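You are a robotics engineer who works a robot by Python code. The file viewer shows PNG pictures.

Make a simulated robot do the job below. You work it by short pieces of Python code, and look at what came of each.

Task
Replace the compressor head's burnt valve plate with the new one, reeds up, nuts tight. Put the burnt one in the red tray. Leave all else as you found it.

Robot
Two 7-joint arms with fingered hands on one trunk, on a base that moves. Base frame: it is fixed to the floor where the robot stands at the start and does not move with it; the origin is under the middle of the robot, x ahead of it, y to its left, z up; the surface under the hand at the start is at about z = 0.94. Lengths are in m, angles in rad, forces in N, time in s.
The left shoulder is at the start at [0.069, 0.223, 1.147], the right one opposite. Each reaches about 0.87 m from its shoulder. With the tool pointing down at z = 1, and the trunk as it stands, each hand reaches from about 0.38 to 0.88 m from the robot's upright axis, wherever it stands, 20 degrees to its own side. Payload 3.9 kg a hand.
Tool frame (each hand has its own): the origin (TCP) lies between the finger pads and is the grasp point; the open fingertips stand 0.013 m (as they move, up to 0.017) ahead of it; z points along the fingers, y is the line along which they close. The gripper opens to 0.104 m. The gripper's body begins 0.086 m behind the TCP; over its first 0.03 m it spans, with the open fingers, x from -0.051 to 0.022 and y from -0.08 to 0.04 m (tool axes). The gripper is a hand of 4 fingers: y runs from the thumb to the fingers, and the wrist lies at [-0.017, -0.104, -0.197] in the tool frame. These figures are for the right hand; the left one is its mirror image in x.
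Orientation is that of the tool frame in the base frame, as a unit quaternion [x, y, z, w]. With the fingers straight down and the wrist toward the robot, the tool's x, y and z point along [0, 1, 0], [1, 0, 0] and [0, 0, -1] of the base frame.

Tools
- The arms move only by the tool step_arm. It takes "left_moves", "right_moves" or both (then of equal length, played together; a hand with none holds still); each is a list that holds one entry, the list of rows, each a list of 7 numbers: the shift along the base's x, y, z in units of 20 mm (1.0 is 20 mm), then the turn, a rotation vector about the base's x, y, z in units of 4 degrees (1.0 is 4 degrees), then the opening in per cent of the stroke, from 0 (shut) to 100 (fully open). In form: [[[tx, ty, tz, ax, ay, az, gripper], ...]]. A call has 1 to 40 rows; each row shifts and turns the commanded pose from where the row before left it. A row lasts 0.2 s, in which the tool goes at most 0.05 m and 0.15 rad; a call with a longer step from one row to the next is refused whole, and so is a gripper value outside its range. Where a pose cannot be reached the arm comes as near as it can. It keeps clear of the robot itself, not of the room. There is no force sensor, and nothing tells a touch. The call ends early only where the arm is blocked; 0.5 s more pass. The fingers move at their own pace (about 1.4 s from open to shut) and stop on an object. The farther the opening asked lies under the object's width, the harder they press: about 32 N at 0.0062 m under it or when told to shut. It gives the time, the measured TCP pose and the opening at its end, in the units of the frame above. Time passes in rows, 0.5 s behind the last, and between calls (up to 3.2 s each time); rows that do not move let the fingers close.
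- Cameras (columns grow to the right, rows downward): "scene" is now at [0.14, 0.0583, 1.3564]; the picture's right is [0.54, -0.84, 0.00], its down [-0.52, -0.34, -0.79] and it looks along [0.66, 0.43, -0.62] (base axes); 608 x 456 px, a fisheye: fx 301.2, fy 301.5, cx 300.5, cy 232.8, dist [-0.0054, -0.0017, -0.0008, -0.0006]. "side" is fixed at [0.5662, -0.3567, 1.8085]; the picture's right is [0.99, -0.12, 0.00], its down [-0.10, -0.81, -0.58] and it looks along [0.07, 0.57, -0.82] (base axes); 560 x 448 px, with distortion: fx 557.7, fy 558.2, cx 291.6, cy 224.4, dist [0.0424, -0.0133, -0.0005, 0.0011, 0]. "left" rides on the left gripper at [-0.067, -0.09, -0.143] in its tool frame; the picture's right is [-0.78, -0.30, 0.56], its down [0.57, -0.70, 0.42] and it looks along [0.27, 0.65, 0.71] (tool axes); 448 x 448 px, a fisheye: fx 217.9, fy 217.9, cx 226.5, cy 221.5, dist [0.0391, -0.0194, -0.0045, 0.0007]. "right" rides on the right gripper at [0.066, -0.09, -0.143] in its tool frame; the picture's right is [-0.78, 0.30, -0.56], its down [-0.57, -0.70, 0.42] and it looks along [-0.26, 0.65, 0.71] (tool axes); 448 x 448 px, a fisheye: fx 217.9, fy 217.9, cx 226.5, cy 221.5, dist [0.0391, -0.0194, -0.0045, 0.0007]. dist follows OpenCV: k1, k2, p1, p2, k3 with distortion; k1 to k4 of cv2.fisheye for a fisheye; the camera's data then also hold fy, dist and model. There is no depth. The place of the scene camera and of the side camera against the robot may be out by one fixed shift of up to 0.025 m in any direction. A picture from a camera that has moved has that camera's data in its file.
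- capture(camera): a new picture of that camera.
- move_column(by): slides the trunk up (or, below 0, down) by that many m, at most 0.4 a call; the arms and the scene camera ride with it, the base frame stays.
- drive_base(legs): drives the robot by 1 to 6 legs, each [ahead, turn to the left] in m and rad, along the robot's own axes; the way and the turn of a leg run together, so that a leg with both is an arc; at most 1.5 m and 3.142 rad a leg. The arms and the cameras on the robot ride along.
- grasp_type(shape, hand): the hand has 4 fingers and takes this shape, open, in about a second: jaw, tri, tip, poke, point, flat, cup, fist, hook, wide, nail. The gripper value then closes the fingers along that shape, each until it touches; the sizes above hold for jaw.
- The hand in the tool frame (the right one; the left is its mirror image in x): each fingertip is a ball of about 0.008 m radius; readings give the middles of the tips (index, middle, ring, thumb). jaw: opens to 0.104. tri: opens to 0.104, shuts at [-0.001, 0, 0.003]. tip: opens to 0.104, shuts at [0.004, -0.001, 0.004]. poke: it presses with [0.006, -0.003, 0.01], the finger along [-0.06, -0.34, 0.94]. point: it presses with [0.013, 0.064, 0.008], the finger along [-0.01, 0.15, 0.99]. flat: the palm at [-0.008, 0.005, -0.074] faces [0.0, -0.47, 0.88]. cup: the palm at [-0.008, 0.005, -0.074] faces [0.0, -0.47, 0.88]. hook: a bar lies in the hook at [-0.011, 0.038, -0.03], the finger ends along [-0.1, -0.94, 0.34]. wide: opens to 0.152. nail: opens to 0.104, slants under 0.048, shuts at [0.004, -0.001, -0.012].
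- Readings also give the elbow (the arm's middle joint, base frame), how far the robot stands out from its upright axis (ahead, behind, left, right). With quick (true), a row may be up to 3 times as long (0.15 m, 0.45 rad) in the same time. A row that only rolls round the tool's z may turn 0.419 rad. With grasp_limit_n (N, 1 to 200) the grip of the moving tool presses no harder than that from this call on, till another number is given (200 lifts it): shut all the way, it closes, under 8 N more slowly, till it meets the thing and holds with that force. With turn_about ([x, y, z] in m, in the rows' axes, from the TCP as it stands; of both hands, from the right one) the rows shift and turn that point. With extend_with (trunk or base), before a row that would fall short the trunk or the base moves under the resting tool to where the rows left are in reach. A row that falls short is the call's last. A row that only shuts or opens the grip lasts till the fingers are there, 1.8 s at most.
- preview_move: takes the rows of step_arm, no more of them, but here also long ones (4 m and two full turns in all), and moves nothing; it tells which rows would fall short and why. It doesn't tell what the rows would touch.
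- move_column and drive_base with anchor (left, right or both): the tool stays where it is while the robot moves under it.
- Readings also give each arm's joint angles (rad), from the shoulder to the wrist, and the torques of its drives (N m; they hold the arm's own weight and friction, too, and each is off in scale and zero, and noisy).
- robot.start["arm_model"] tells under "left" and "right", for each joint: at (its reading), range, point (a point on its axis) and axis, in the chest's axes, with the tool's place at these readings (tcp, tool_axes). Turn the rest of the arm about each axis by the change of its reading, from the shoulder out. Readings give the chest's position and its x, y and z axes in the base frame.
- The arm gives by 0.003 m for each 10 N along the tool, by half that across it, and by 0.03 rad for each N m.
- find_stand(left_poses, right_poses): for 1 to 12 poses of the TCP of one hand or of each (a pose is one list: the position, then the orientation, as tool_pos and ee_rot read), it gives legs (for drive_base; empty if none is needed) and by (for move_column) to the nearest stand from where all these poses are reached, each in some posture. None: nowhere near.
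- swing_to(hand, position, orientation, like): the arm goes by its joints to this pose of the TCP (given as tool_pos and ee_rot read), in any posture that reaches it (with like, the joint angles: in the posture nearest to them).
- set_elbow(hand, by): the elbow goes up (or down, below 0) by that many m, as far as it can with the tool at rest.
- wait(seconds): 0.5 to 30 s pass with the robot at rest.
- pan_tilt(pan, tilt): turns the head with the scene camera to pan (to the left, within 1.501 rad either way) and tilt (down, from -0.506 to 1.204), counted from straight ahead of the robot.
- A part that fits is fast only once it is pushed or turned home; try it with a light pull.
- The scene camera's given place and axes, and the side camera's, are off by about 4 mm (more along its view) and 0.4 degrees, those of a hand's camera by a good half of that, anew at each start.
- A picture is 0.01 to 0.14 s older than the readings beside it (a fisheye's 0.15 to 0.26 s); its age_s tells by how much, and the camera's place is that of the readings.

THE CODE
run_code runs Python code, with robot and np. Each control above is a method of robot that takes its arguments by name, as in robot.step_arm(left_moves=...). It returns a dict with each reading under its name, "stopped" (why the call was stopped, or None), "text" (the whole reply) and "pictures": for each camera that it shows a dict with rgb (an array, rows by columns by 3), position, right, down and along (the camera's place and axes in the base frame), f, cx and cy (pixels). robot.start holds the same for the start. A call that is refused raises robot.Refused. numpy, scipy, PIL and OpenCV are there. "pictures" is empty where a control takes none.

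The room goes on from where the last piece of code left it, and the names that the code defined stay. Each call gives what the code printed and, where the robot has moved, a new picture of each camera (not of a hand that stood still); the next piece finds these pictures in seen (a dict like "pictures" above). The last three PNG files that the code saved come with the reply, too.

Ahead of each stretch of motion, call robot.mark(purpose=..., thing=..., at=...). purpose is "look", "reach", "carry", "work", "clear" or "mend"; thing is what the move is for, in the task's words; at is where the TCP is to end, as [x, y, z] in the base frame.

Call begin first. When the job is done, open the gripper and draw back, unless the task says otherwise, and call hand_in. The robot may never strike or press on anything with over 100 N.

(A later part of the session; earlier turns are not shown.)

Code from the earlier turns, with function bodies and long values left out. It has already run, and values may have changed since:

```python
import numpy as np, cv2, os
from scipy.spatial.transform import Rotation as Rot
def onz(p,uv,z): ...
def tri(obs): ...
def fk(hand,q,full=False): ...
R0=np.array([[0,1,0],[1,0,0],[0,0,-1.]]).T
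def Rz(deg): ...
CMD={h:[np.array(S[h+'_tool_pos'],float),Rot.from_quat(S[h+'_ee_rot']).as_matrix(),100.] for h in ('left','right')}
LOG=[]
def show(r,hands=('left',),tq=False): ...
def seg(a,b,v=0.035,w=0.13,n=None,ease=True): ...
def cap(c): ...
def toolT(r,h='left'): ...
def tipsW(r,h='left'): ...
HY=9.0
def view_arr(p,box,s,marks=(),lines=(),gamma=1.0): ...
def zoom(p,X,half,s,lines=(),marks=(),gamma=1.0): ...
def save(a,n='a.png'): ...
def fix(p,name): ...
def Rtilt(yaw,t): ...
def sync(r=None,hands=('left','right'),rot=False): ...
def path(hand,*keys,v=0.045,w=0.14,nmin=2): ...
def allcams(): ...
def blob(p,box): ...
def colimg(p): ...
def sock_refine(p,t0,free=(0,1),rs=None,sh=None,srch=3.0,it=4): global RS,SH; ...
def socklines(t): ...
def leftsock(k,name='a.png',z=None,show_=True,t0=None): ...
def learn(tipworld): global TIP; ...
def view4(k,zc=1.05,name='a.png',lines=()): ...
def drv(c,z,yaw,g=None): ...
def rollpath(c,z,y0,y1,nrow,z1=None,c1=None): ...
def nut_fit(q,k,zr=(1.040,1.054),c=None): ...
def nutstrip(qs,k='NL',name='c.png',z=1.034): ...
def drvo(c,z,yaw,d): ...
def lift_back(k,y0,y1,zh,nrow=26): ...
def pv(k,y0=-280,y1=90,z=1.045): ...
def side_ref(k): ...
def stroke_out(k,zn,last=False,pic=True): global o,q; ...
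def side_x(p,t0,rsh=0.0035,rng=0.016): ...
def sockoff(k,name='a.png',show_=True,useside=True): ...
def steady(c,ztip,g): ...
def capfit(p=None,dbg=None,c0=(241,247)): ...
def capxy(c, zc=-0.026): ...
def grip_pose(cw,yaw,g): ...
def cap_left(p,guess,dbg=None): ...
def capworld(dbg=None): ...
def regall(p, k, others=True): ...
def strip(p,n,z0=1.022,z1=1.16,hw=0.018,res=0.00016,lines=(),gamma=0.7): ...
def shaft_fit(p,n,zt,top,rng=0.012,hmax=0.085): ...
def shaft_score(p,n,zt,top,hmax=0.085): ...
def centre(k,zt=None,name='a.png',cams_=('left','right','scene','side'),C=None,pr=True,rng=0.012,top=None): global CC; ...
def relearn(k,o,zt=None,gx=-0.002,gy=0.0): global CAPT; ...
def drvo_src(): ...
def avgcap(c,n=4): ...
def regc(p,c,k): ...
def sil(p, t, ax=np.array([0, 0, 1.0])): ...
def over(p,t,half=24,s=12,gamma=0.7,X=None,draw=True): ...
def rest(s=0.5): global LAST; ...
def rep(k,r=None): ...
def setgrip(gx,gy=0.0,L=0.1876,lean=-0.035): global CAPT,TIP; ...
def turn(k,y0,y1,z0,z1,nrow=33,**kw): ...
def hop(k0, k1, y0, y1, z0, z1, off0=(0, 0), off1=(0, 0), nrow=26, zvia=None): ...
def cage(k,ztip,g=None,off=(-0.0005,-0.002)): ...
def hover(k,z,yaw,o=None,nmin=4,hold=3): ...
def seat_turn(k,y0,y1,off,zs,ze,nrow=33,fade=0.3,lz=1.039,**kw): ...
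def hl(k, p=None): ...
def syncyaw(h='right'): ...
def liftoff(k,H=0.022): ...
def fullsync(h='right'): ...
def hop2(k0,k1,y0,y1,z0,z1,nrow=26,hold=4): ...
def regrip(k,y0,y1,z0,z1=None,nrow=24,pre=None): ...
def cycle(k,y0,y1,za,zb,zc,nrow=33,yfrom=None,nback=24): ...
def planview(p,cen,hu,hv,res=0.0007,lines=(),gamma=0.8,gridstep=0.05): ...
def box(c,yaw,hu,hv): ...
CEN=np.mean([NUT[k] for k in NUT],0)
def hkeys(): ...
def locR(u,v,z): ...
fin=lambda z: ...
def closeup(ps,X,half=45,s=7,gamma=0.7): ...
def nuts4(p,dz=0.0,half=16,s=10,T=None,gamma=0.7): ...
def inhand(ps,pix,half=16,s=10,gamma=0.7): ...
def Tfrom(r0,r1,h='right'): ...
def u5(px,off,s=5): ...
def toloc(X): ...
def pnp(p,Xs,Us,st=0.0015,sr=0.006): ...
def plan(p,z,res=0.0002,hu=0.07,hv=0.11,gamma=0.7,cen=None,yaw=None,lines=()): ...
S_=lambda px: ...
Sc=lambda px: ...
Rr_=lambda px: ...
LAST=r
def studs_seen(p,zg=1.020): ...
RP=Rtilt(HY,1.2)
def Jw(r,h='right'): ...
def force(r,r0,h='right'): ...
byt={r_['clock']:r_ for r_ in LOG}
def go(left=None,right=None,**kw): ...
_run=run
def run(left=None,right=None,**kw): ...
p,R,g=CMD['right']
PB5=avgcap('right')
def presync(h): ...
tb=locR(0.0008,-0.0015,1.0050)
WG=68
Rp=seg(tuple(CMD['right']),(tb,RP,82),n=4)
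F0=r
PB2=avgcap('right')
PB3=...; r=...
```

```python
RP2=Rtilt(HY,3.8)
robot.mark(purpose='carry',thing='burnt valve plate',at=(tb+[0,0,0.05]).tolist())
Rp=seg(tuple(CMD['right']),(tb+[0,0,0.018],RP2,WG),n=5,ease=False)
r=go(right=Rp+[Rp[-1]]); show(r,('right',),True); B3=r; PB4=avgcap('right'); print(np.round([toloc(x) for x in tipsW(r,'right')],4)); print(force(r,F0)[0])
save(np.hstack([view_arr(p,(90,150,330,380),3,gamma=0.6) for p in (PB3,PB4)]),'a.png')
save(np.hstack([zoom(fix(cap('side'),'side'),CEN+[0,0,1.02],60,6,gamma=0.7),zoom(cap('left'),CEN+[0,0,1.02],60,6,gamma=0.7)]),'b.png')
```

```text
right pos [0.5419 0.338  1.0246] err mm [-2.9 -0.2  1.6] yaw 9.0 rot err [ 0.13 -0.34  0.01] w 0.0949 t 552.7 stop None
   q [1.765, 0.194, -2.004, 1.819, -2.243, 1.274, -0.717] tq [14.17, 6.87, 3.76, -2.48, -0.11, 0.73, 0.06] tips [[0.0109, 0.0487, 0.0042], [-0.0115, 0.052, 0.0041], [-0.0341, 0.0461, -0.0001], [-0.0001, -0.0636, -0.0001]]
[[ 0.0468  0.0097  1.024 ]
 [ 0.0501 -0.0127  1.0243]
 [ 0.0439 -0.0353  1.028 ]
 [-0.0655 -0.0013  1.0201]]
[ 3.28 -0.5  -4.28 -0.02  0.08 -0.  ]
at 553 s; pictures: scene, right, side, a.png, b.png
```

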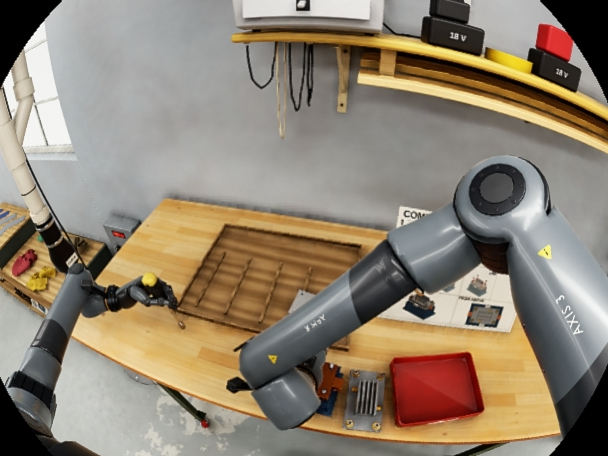

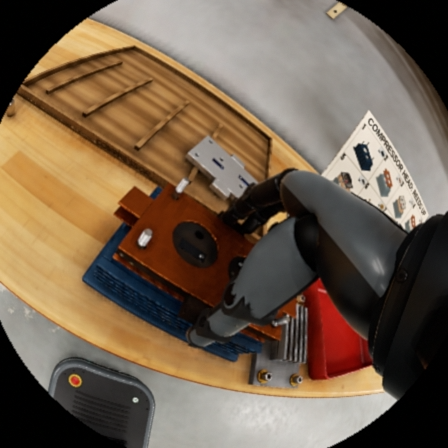

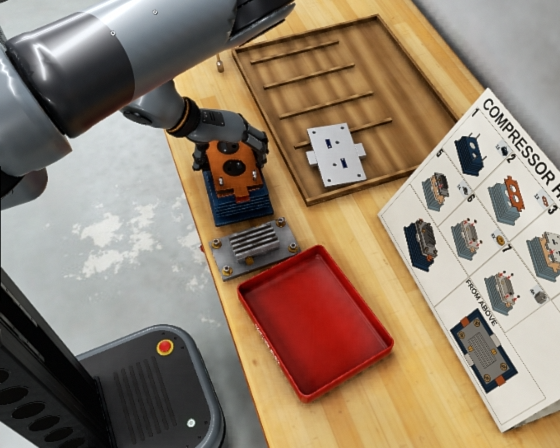

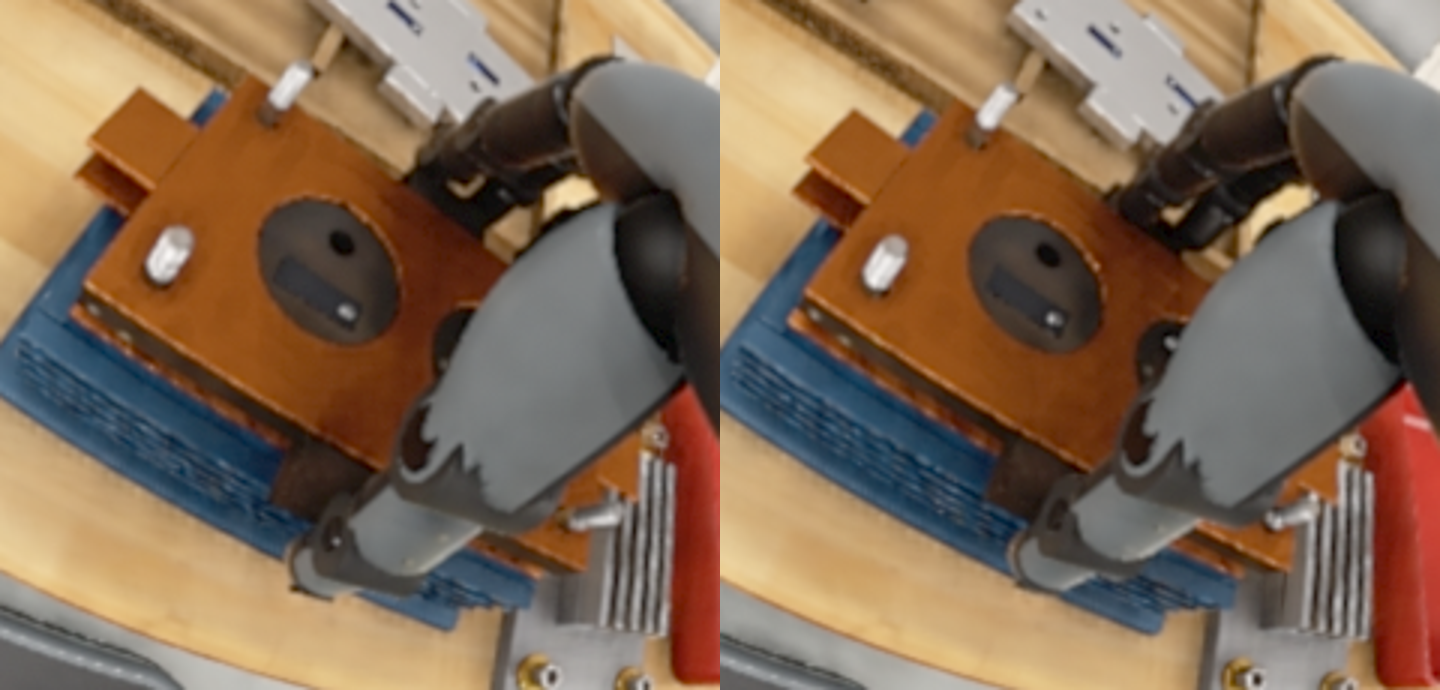

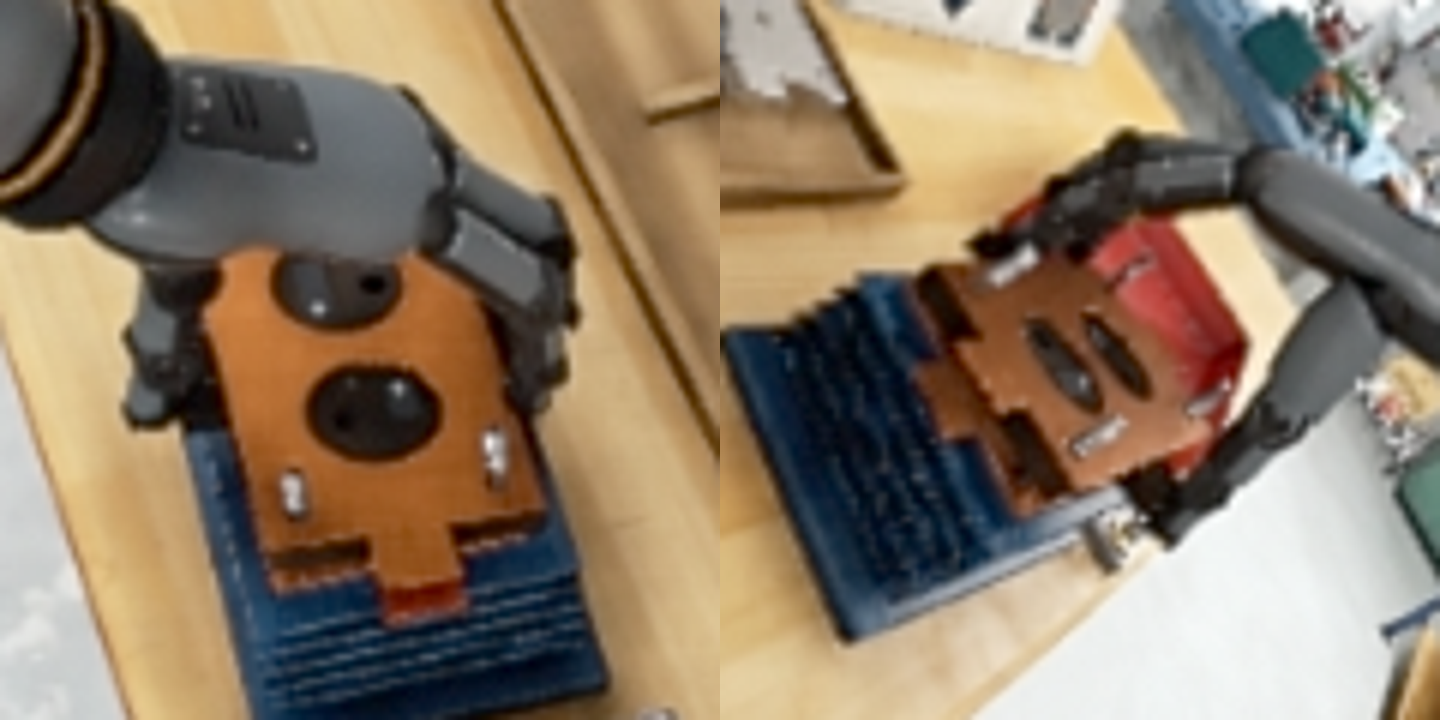

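```python
def Rroll(yaw,roll,tilt=0): return Rz(yaw)@Rot.from_euler('x',roll,degrees=True).as_matrix()@Rot.from_euler('y',-tilt,degrees=True).as_matrix()@R0
RD=Rroll(HY,5); td=locR(0.0005,-0.0375,1.0152)
robot.mark(purpose='mend',thing='burnt valve plate',at=td.tolist())
p,R,g=CMD['right']
r=go(right=[(p,R,82),(p,R,82),(p,R,82)]); show(r,('right',))
assert r['right_width']>0.118
Rp=path('right',(locR(0.0005,-0.028,1.022),Rroll(HY,3.5,1),82),(td,RD,78),v=0.015,nmin=4)
r=go(right=Rp+[(td,RD,68),(td,RD,66),(td,RD,66)]); show(r,('right',),True); F0=r
print(np.round([toloc(x) for x in tipsW(r,'right')],4))
PB5=avgcap('right'); save(plan(PB5,1.0195,lines=studs_seen(PB5)[:4]+studs_seen(PB5)[8:]),'a.png')
save(np.hstack([zoom(fix(cap('side'),'side'),CEN+[0,0,1.02],60,6,gamma=0.7),zoom(cap('left'),CEN+[0,0,1.02],60,6,gamma=0.7)]),'b.png')
```

```text
right pos [0.5444 0.3363 1.0236] err mm [-0.4 -1.9  0.6] yaw 9.2 rot err [0.08 0.31 0.17] w 0.1255 t 554.0 stop None
right pos [0.5491 0.3024 1.0161] err mm [-1.  -0.2  0.9] yaw 8.9 rot err [-0.06  0.18 -0.14] w 0.102 t 556.6 stop None
   q [1.745, 0.337, -2.066, 1.948, -2.354, 1.154, -0.625] tq [13.65, 4.01, 5.13, -1.02, 0.01, 0.46, 0.11] tips [[0.0119, 0.0564, 0.0039], [-0.0112, 0.0568, 0.0043], [-0.035, 0.0577, 0.0014], [0.0002, -0.059, 0.0003]]
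[[ 0.0559 -0.0254  1.0131]
 [ 0.0562 -0.0484  1.0107]
 [ 0.0571 -0.0724  1.0115]
 [-0.0595 -0.0371  1.016 ]]
at 557 s; pictures: scene, right, side, a.png, b.png
```

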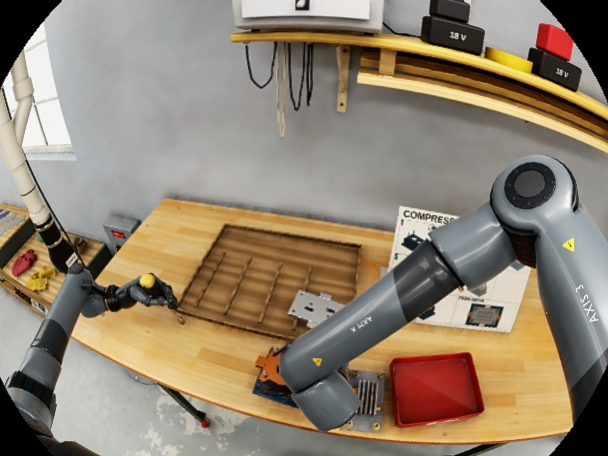

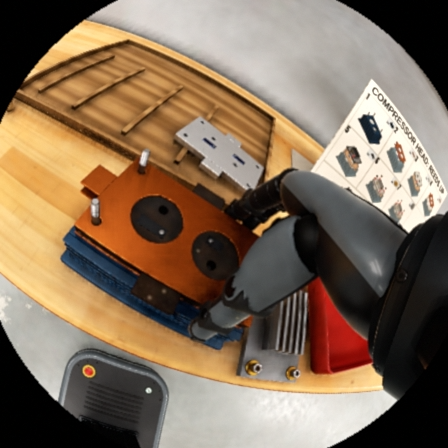

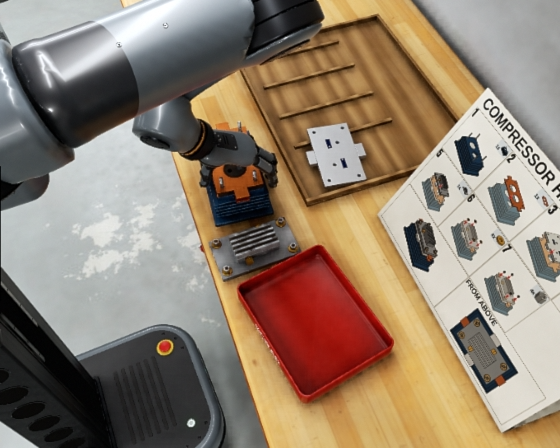

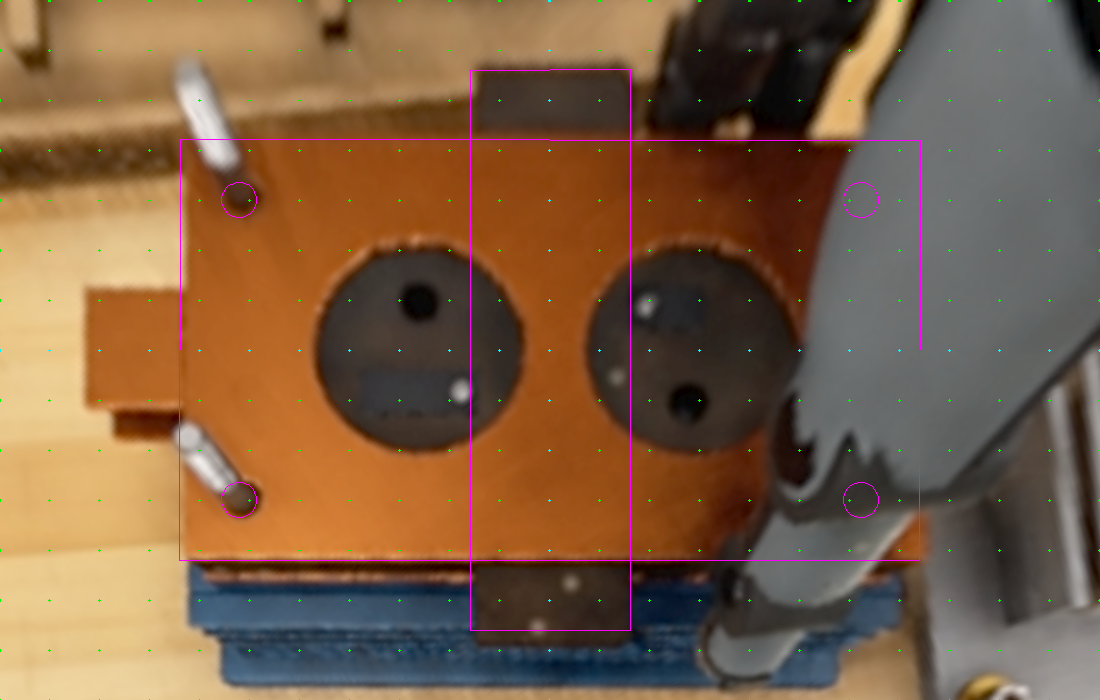

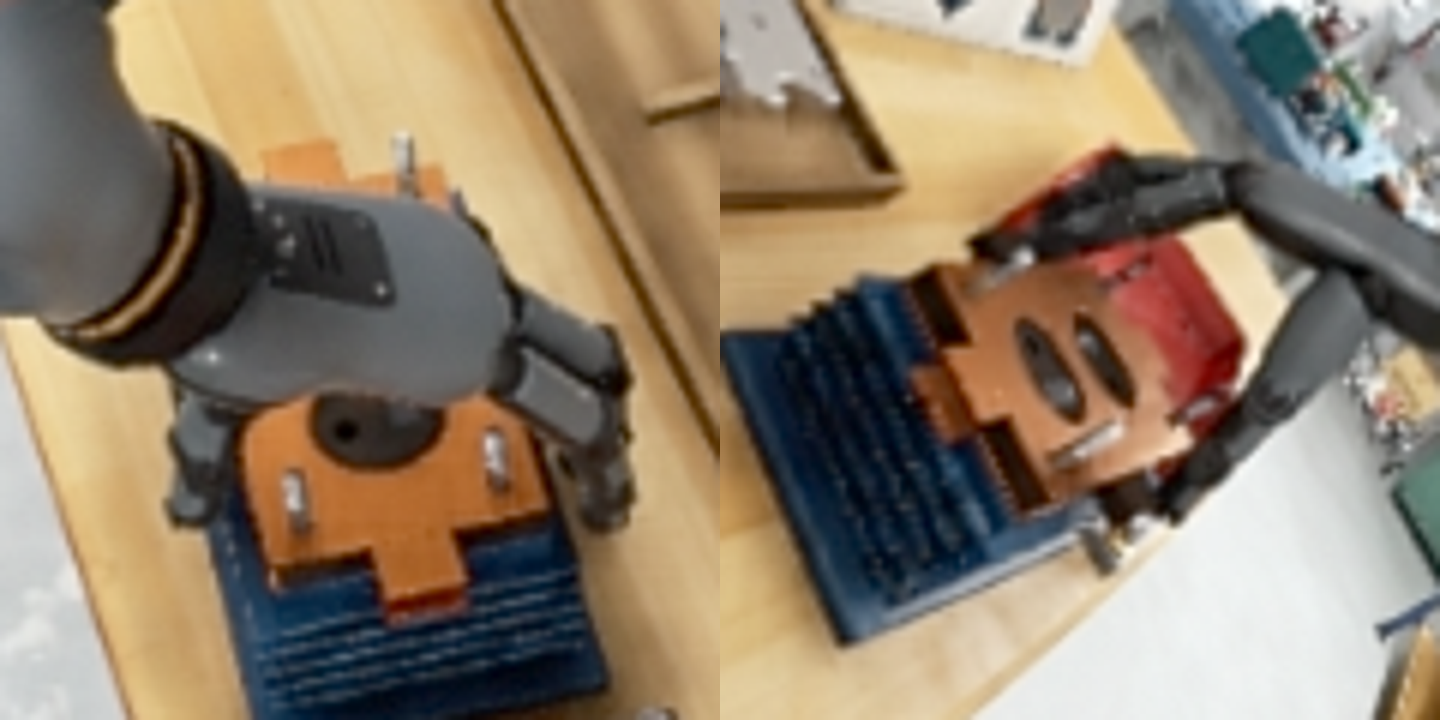

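```python
td=locR(0.0012,-0.0368,1.0130)
r=go(right=[(td,RD,64),(td,RD,62),(td,RD,0),(td,RD,0)]); show(r,('right',),True); B1=r; print(force(r,F0)[0])
print(np.round([toloc(x) for x in tipsW(r,'right')],4)); PB2=avgcap('right')
save(np.hstack([zoom(fix(cap('side'),'side'),CEN+[0,0,1.02],60,6,gamma=0.7),zoom(cap('left'),CEN+[0,0,1.02],60,6,gamma=0.7)]),'c.png')
if 0.075<r['right_width']<0.09 and not r['stopped']:
    r=go(right=[(td+[0,0,d],RD,0) for d in (0.002,0.005,0.008,0.010,0.010)]); show(r,('right',),True); B2=r; PB3=avgcap('right'); print(np.round([toloc(x) for x in tipsW(r,'right')],4)); print(force(r,F0)[0])
    save(np.hstack([view_arr(p,(50,130,290,360),3,gamma=0.6) for p in (PB2,PB3)]),'a.png')
save(np.hstack([zoom(fix(cap('side'),'side'),CEN+[0,0,1.02],60,6,gamma=0.7),zoom(cap('left'),CEN+[0,0,1.02],60,6,gamma=0.7)]),'b.png')
```

```text
right pos [0.5513 0.3035 1.0157] err mm [0.6 0.1 2.7] yaw 8.9 rot err [-0.06  0.18 -0.14] w 0.0798 t 558.6 stop None
   q [1.745, 0.335, -2.066, 1.943, -2.354, 1.152, -0.627] tq [13.05, 3.12, 4.4, -0.64, 0.22, 0.19, 0.02] tips [[0.0109, 0.0421, 0.0055], [-0.0107, 0.0421, 0.0035], [-0.0325, 0.0428, 0.0004], [-0.0013, -0.0463, 0.0042]]
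[-0.6  -0.26 -2.71 -0.02 -0.    0.03]
[[ 0.0439 -0.0255  1.011 ]
 [ 0.0439 -0.0472  1.0112]
 [ 0.0445 -0.0692  1.0123]
 [-0.0445 -0.0376  1.0116]]
right pos [0.551  0.3023 1.0213] err mm [ 0.3 -1.1 -1.7] yaw 9.1 rot err [0.04 0.09 0.1 ] w 0.0795 t 559.6 stop None
   q [1.761, 0.346, -2.059, 1.958, -2.34, 1.155, -0.634] tq [15.46, 5.68, 5.39, -0.87, 0.23, 1.08, 0.07] tips [[0.0109, 0.0421, 0.0055], [-0.0107, 0.0421, 0.0035], [-0.0325, 0.0428, 0.0004], [0.0005, -0.0455, 0.0041]]
[[ 0.0434 -0.0265  1.0167]
 [ 0.0435 -0.0482  1.0168]
 [ 0.0442 -0.0702  1.018 ]
 [-0.0442 -0.0371  1.0173]]
[-0.16 -2.74  6.58 -0.02  0.03  0.01]
at 560 s; pictures: scene, right, side, c.png, a.png, b.png
```

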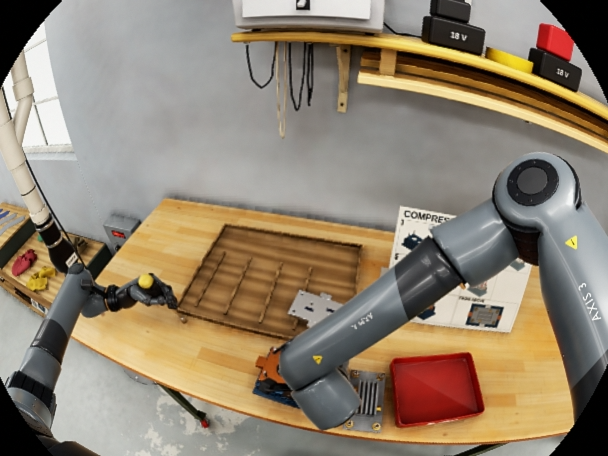

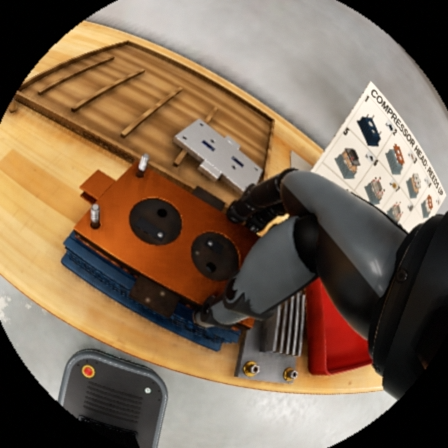

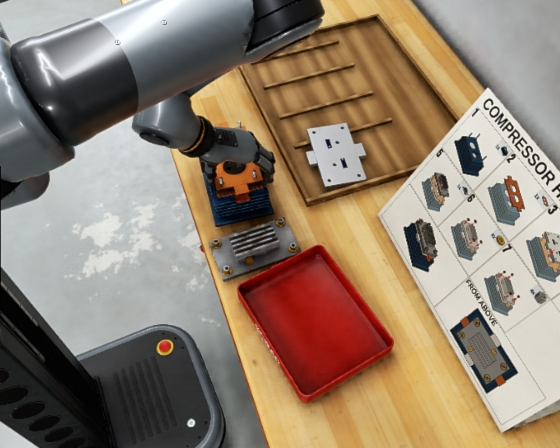

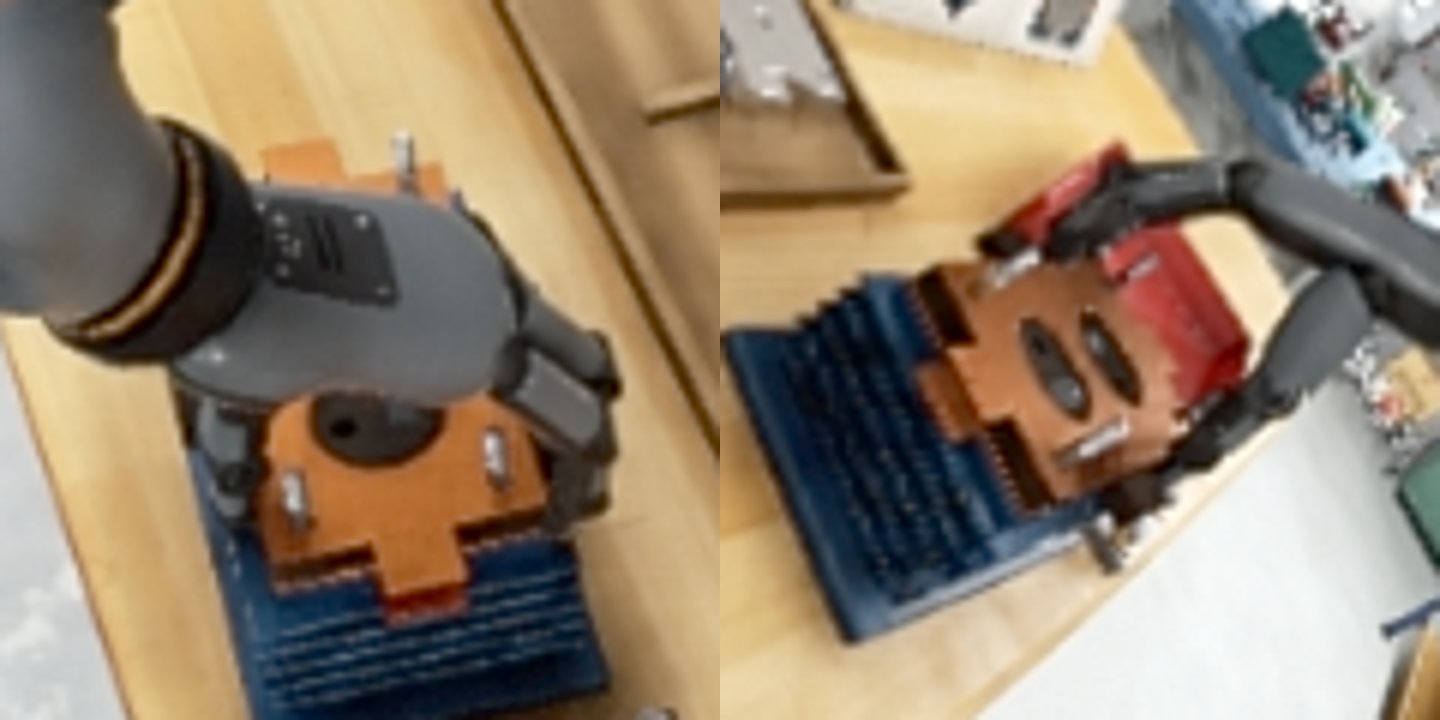

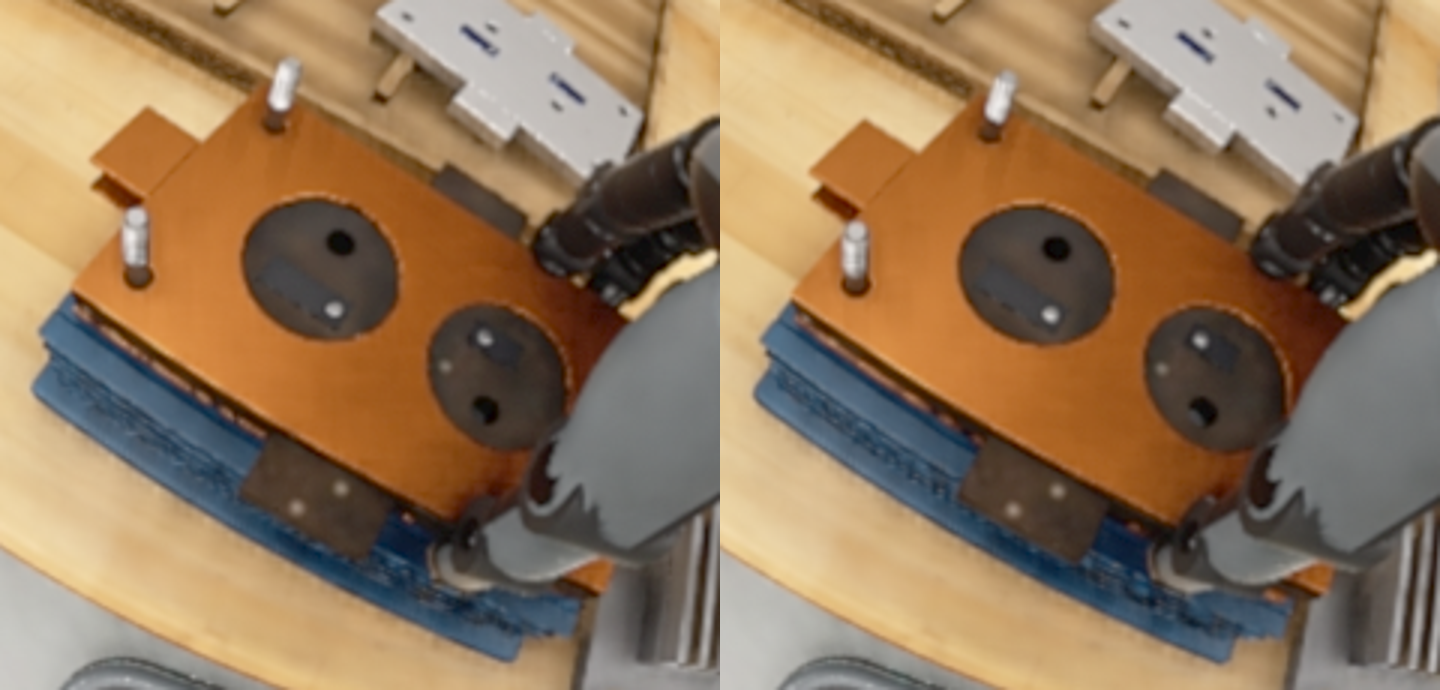

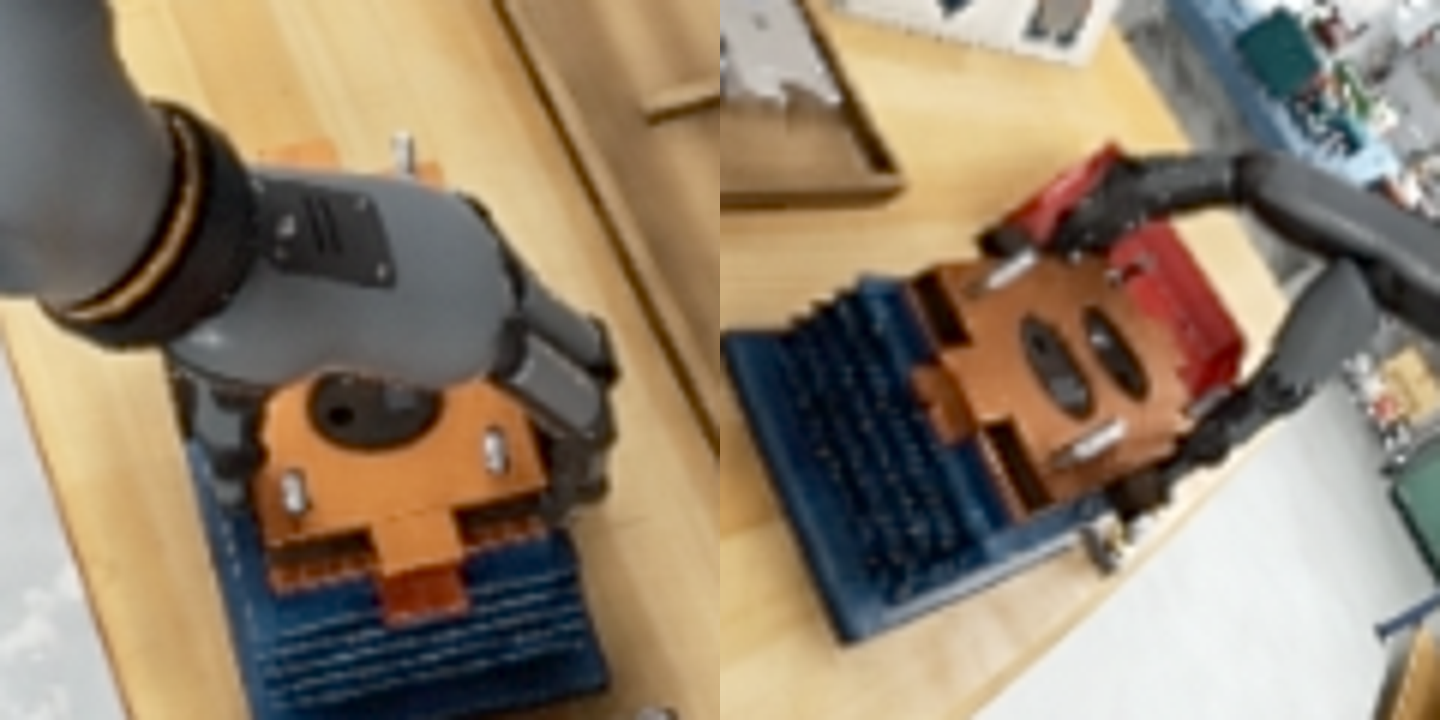

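```python
robot.mark(purpose='carry',thing='burnt valve plate',at=(td+[0,0,0.05]).tolist())
RD2=Rroll(HY,9)
Rp=seg(tuple(CMD['right']),(td+[0,0,0.013],RD2,0),n=5,ease=False)
r=go(right=Rp+[Rp[-1]]); show(r,('right',),True); B3=r; PB4=avgcap('right'); print(np.round([toloc(x) for x in tipsW(r,'right')],4)); print(force(r,F0)[0])
save(np.hstack([view_arr(p,(50,130,290,360),3,gamma=0.6) for p in (PB3,PB4)]),'a.png')
save(np.hstack([zoom(fix(cap('side'),'side'),CEN+[0,0,1.02],60,6,gamma=0.7),zoom(cap('left'),CEN+[0,0,1.02],60,6,gamma=0.7)]),'b.png')
```

```text
right pos [0.5497 0.303  1.0247] err mm [-1.  -0.4 -1.3] yaw 8.9 rot err [-0.14  0.02 -0.05] w 0.0795 t 561.1 stop None
   q [1.752, 0.382, -2.065, 2.005, -2.423, 1.143, -0.56] tq [15.27, 4.98, 5.43, -0.34, 0.0, 1.04, 0.19] tips [[0.0109, 0.0421, 0.0055], [-0.0107, 0.0421, 0.0035], [-0.0325, 0.0428, 0.0004], [0.0005, -0.0455, 0.0041]]
[[ 0.0423 -0.0254  1.0209]
 [ 0.0423 -0.0471  1.0196]
 [ 0.0429 -0.0691  1.0193]
 [-0.0453 -0.0358  1.0208]]
[-0.16 -2.13  6.45  0.05 -0.   -0.02]
at 561 s; pictures: scene, right, side, a.png, b.png
```

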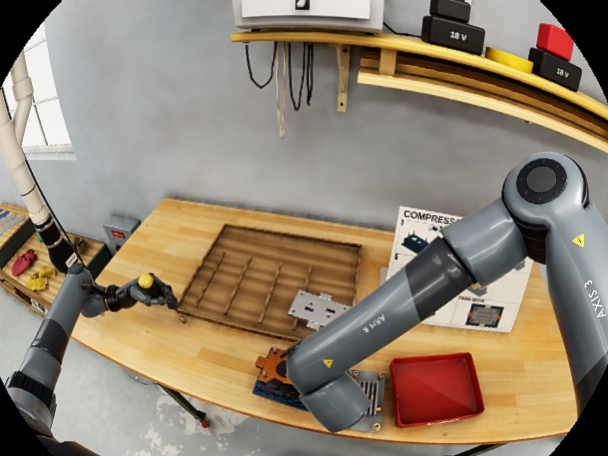

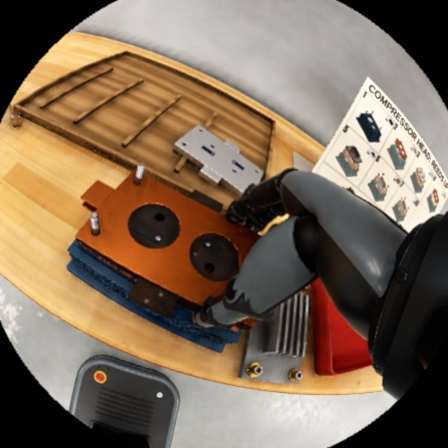

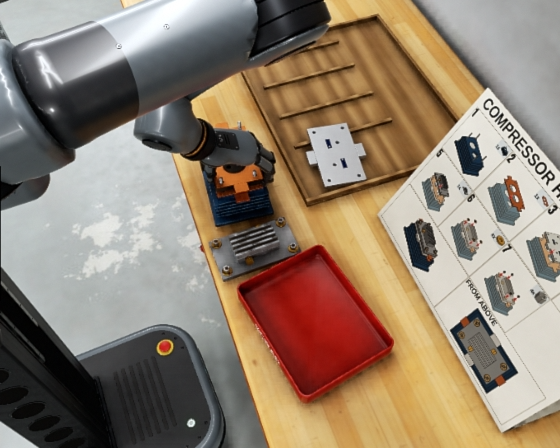

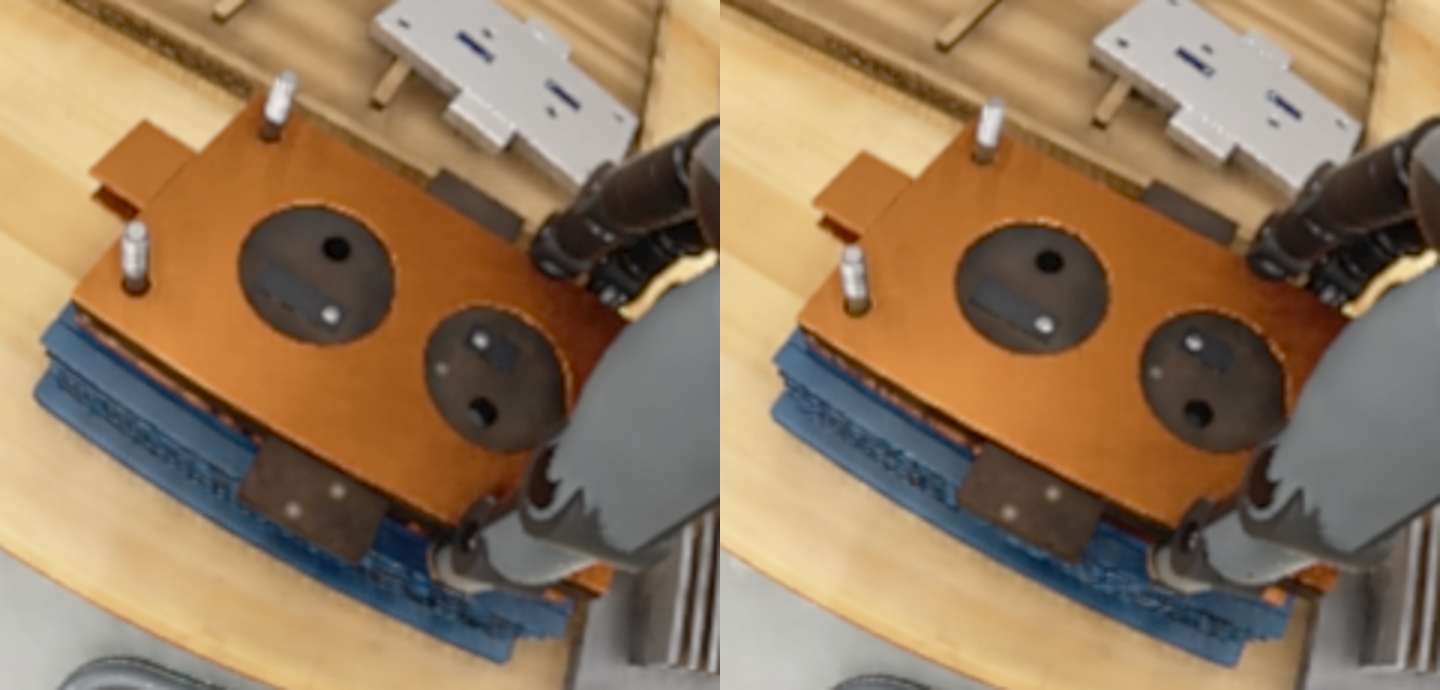

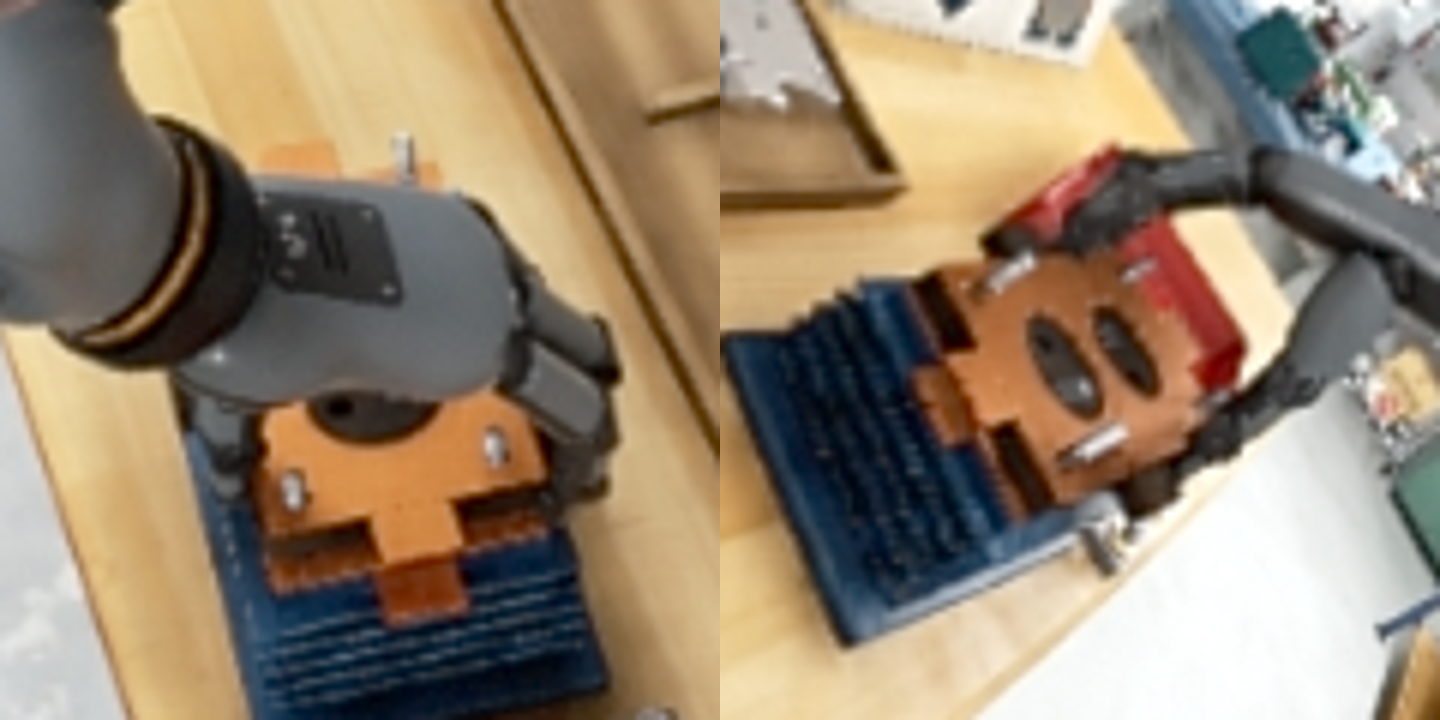

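```python
def ballc(p,X,r=0.008):
    d=X-p['position']; d/=np.linalg.norm(d); e=np.cross(d,[0,0,1.]); e/=np.linalg.norm(e); f=np.cross(d,e); a=np.linspace(0,2*np.pi,40)[:,None]; return X+r*(np.cos(a)*e+np.sin(a)*f)
C=allcams()
im1=zoom(PB2,toolT(B1,'right')[0],75,5,[ballc(PB2,x) for x in tipsW(B1,'right')]+[box(CEN+[0,0,1.017],HY,0.042,0.074)],gamma=0.5)
im2=zoom(C['right'],toolT(LAST,'right')[0],75,5,[ballc(C['right'],x) for x in tipsW(LAST,'right')],gamma=0.5)
save(np.hstack([im1,im2]),'a.png')
save(np.hstack([zoom(C['side'],toolT(LAST,'right')[0],45,8,[ballc(C['side'],x) for x in tipsW(LAST,'right')],gamma=0.55),zoom(C['left'],toolT(LAST,'right')[0],45,8,[ballc(C['left'],x) for x in tipsW(LAST,'right')],gamma=0.55)]),'b.png')
save(np.hstack([view_arr(C['scene'],(100,240,220,360),6,gamma=0.7),view_arr(C['left'],(90,130,330,370),3,gamma=0.6)]),'c.png')
print(LAST['left_fingertips'])
```

```text
[[-0.0071, 0.0, 0.0014], [0.0118, -0.0028, 0.0004], [0.0304, 0.0088, -0.0004], [0.0011, 0.0056, -0.0032]]
at 561 s; pictures: a.png, b.png, c.png
```

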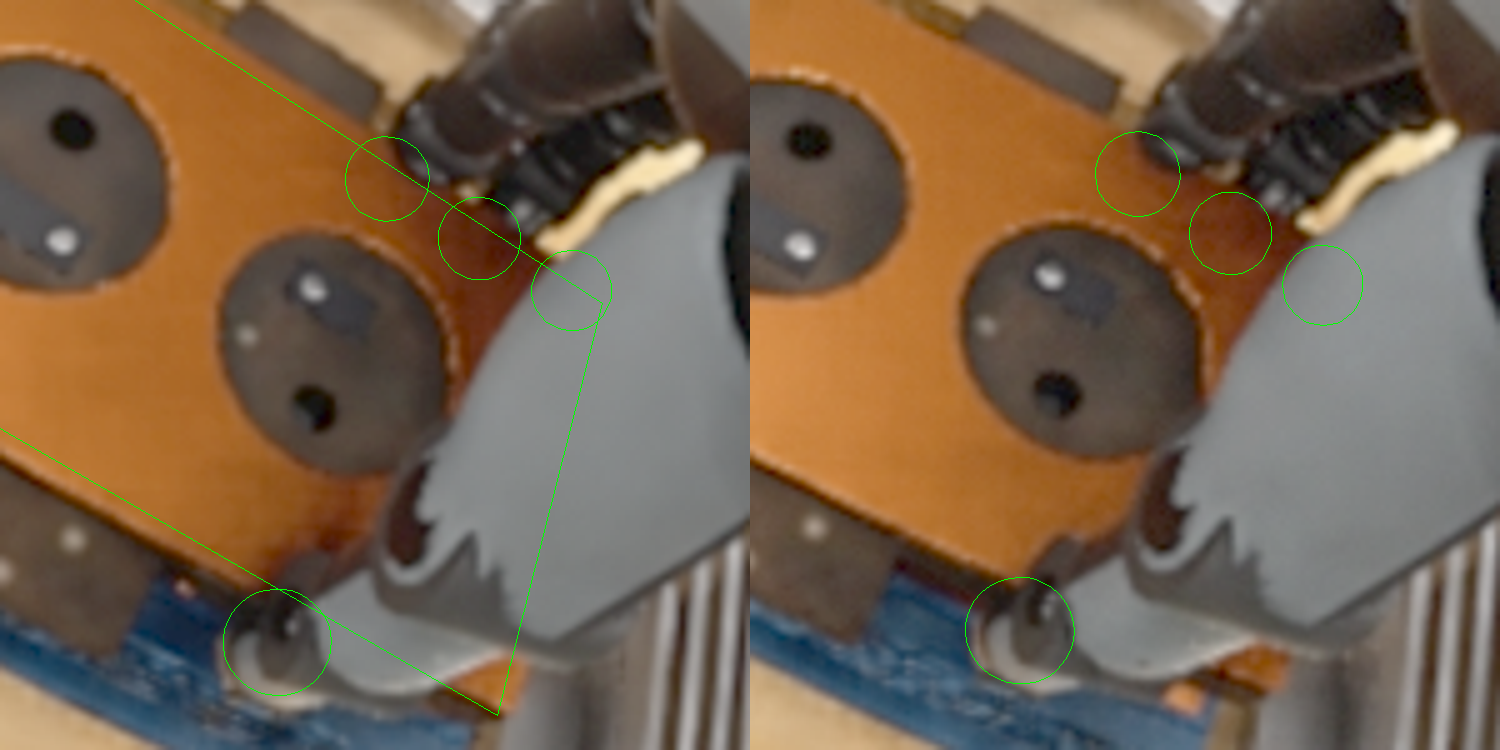

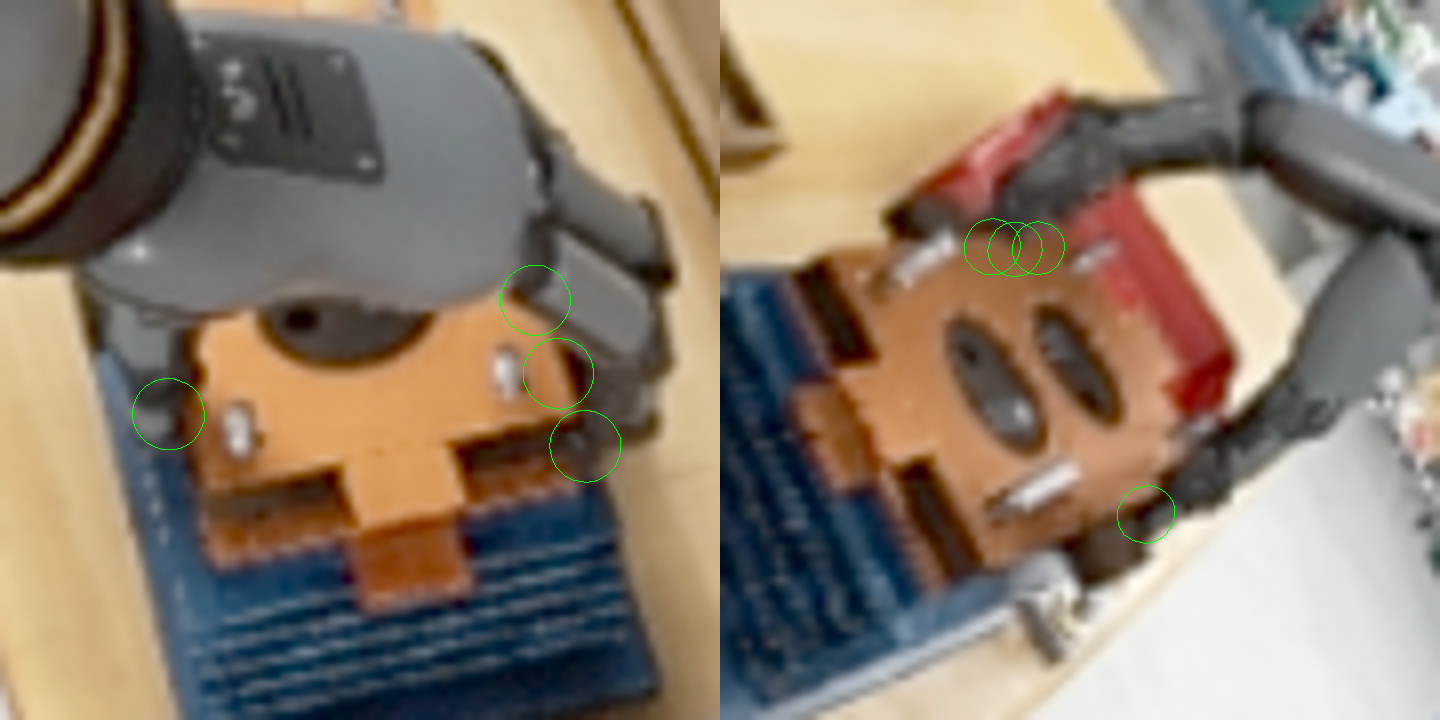

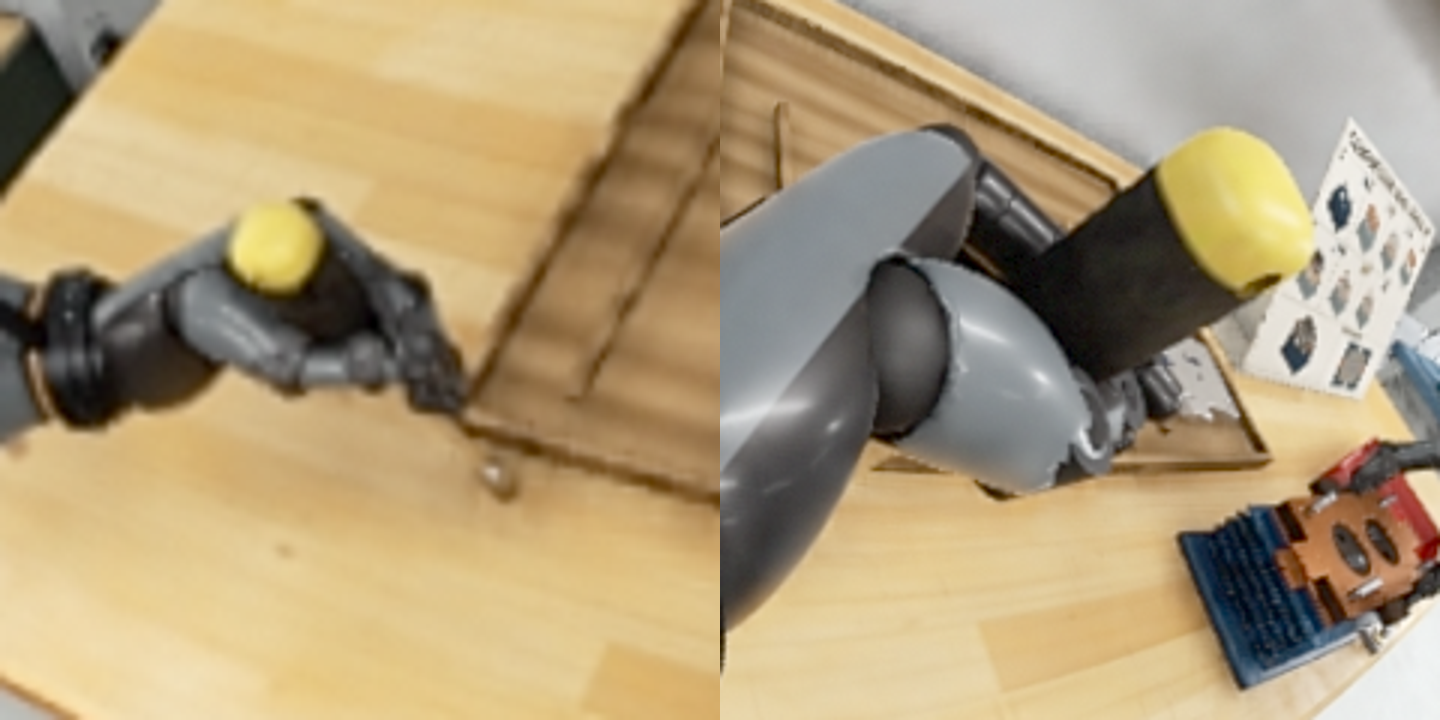

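```python
capX,e1=tri([(C['scene'],u5((277,247),(100,240),6)),(C['left'],u5((515,212),(90,130),3))])
sokS=u5((497,478),(100,240),6); tipX=onz(C['scene'],sokS,0.952); print(capX,e1,tipX,np.linalg.norm(capX-tipX))
save(np.hstack([zoom(C[c],tipX,25,9,[np.array([capX,tipX])],marks=[tipX],gamma=0.7) for c in ('scene','side','right')]),'a.png')
pl,Rl=toolT(LAST,'left'); ax=(tipX-capX)/np.linalg.norm(tipX-capX); a=Rl.T@(capX-pl); axT=Rl.T@ax; print(a,axT)
for x in (-0.008,0,0.011,0.03): print(x,np.round((a+axT*(x-a[0])/axT[0])*1e3,1))
```

```text
[0.5079 0.6949 1.1547] [array([-0. , -0.1]), array([-0. ,  0.5])] [0.5476 0.695  0.952 ] 0.20654901767532544
[-0.0564 -0.0088 -0.0508] [0.9675 0.1994 0.1552]
-0.008 [ -8.    1.2 -43. ]
0 [  0.    2.8 -41.7]
0.011 [ 11.    5.1 -40. ]
0.03 [ 30.    9.  -36.9]
at 561 s; pictures: a.png
```

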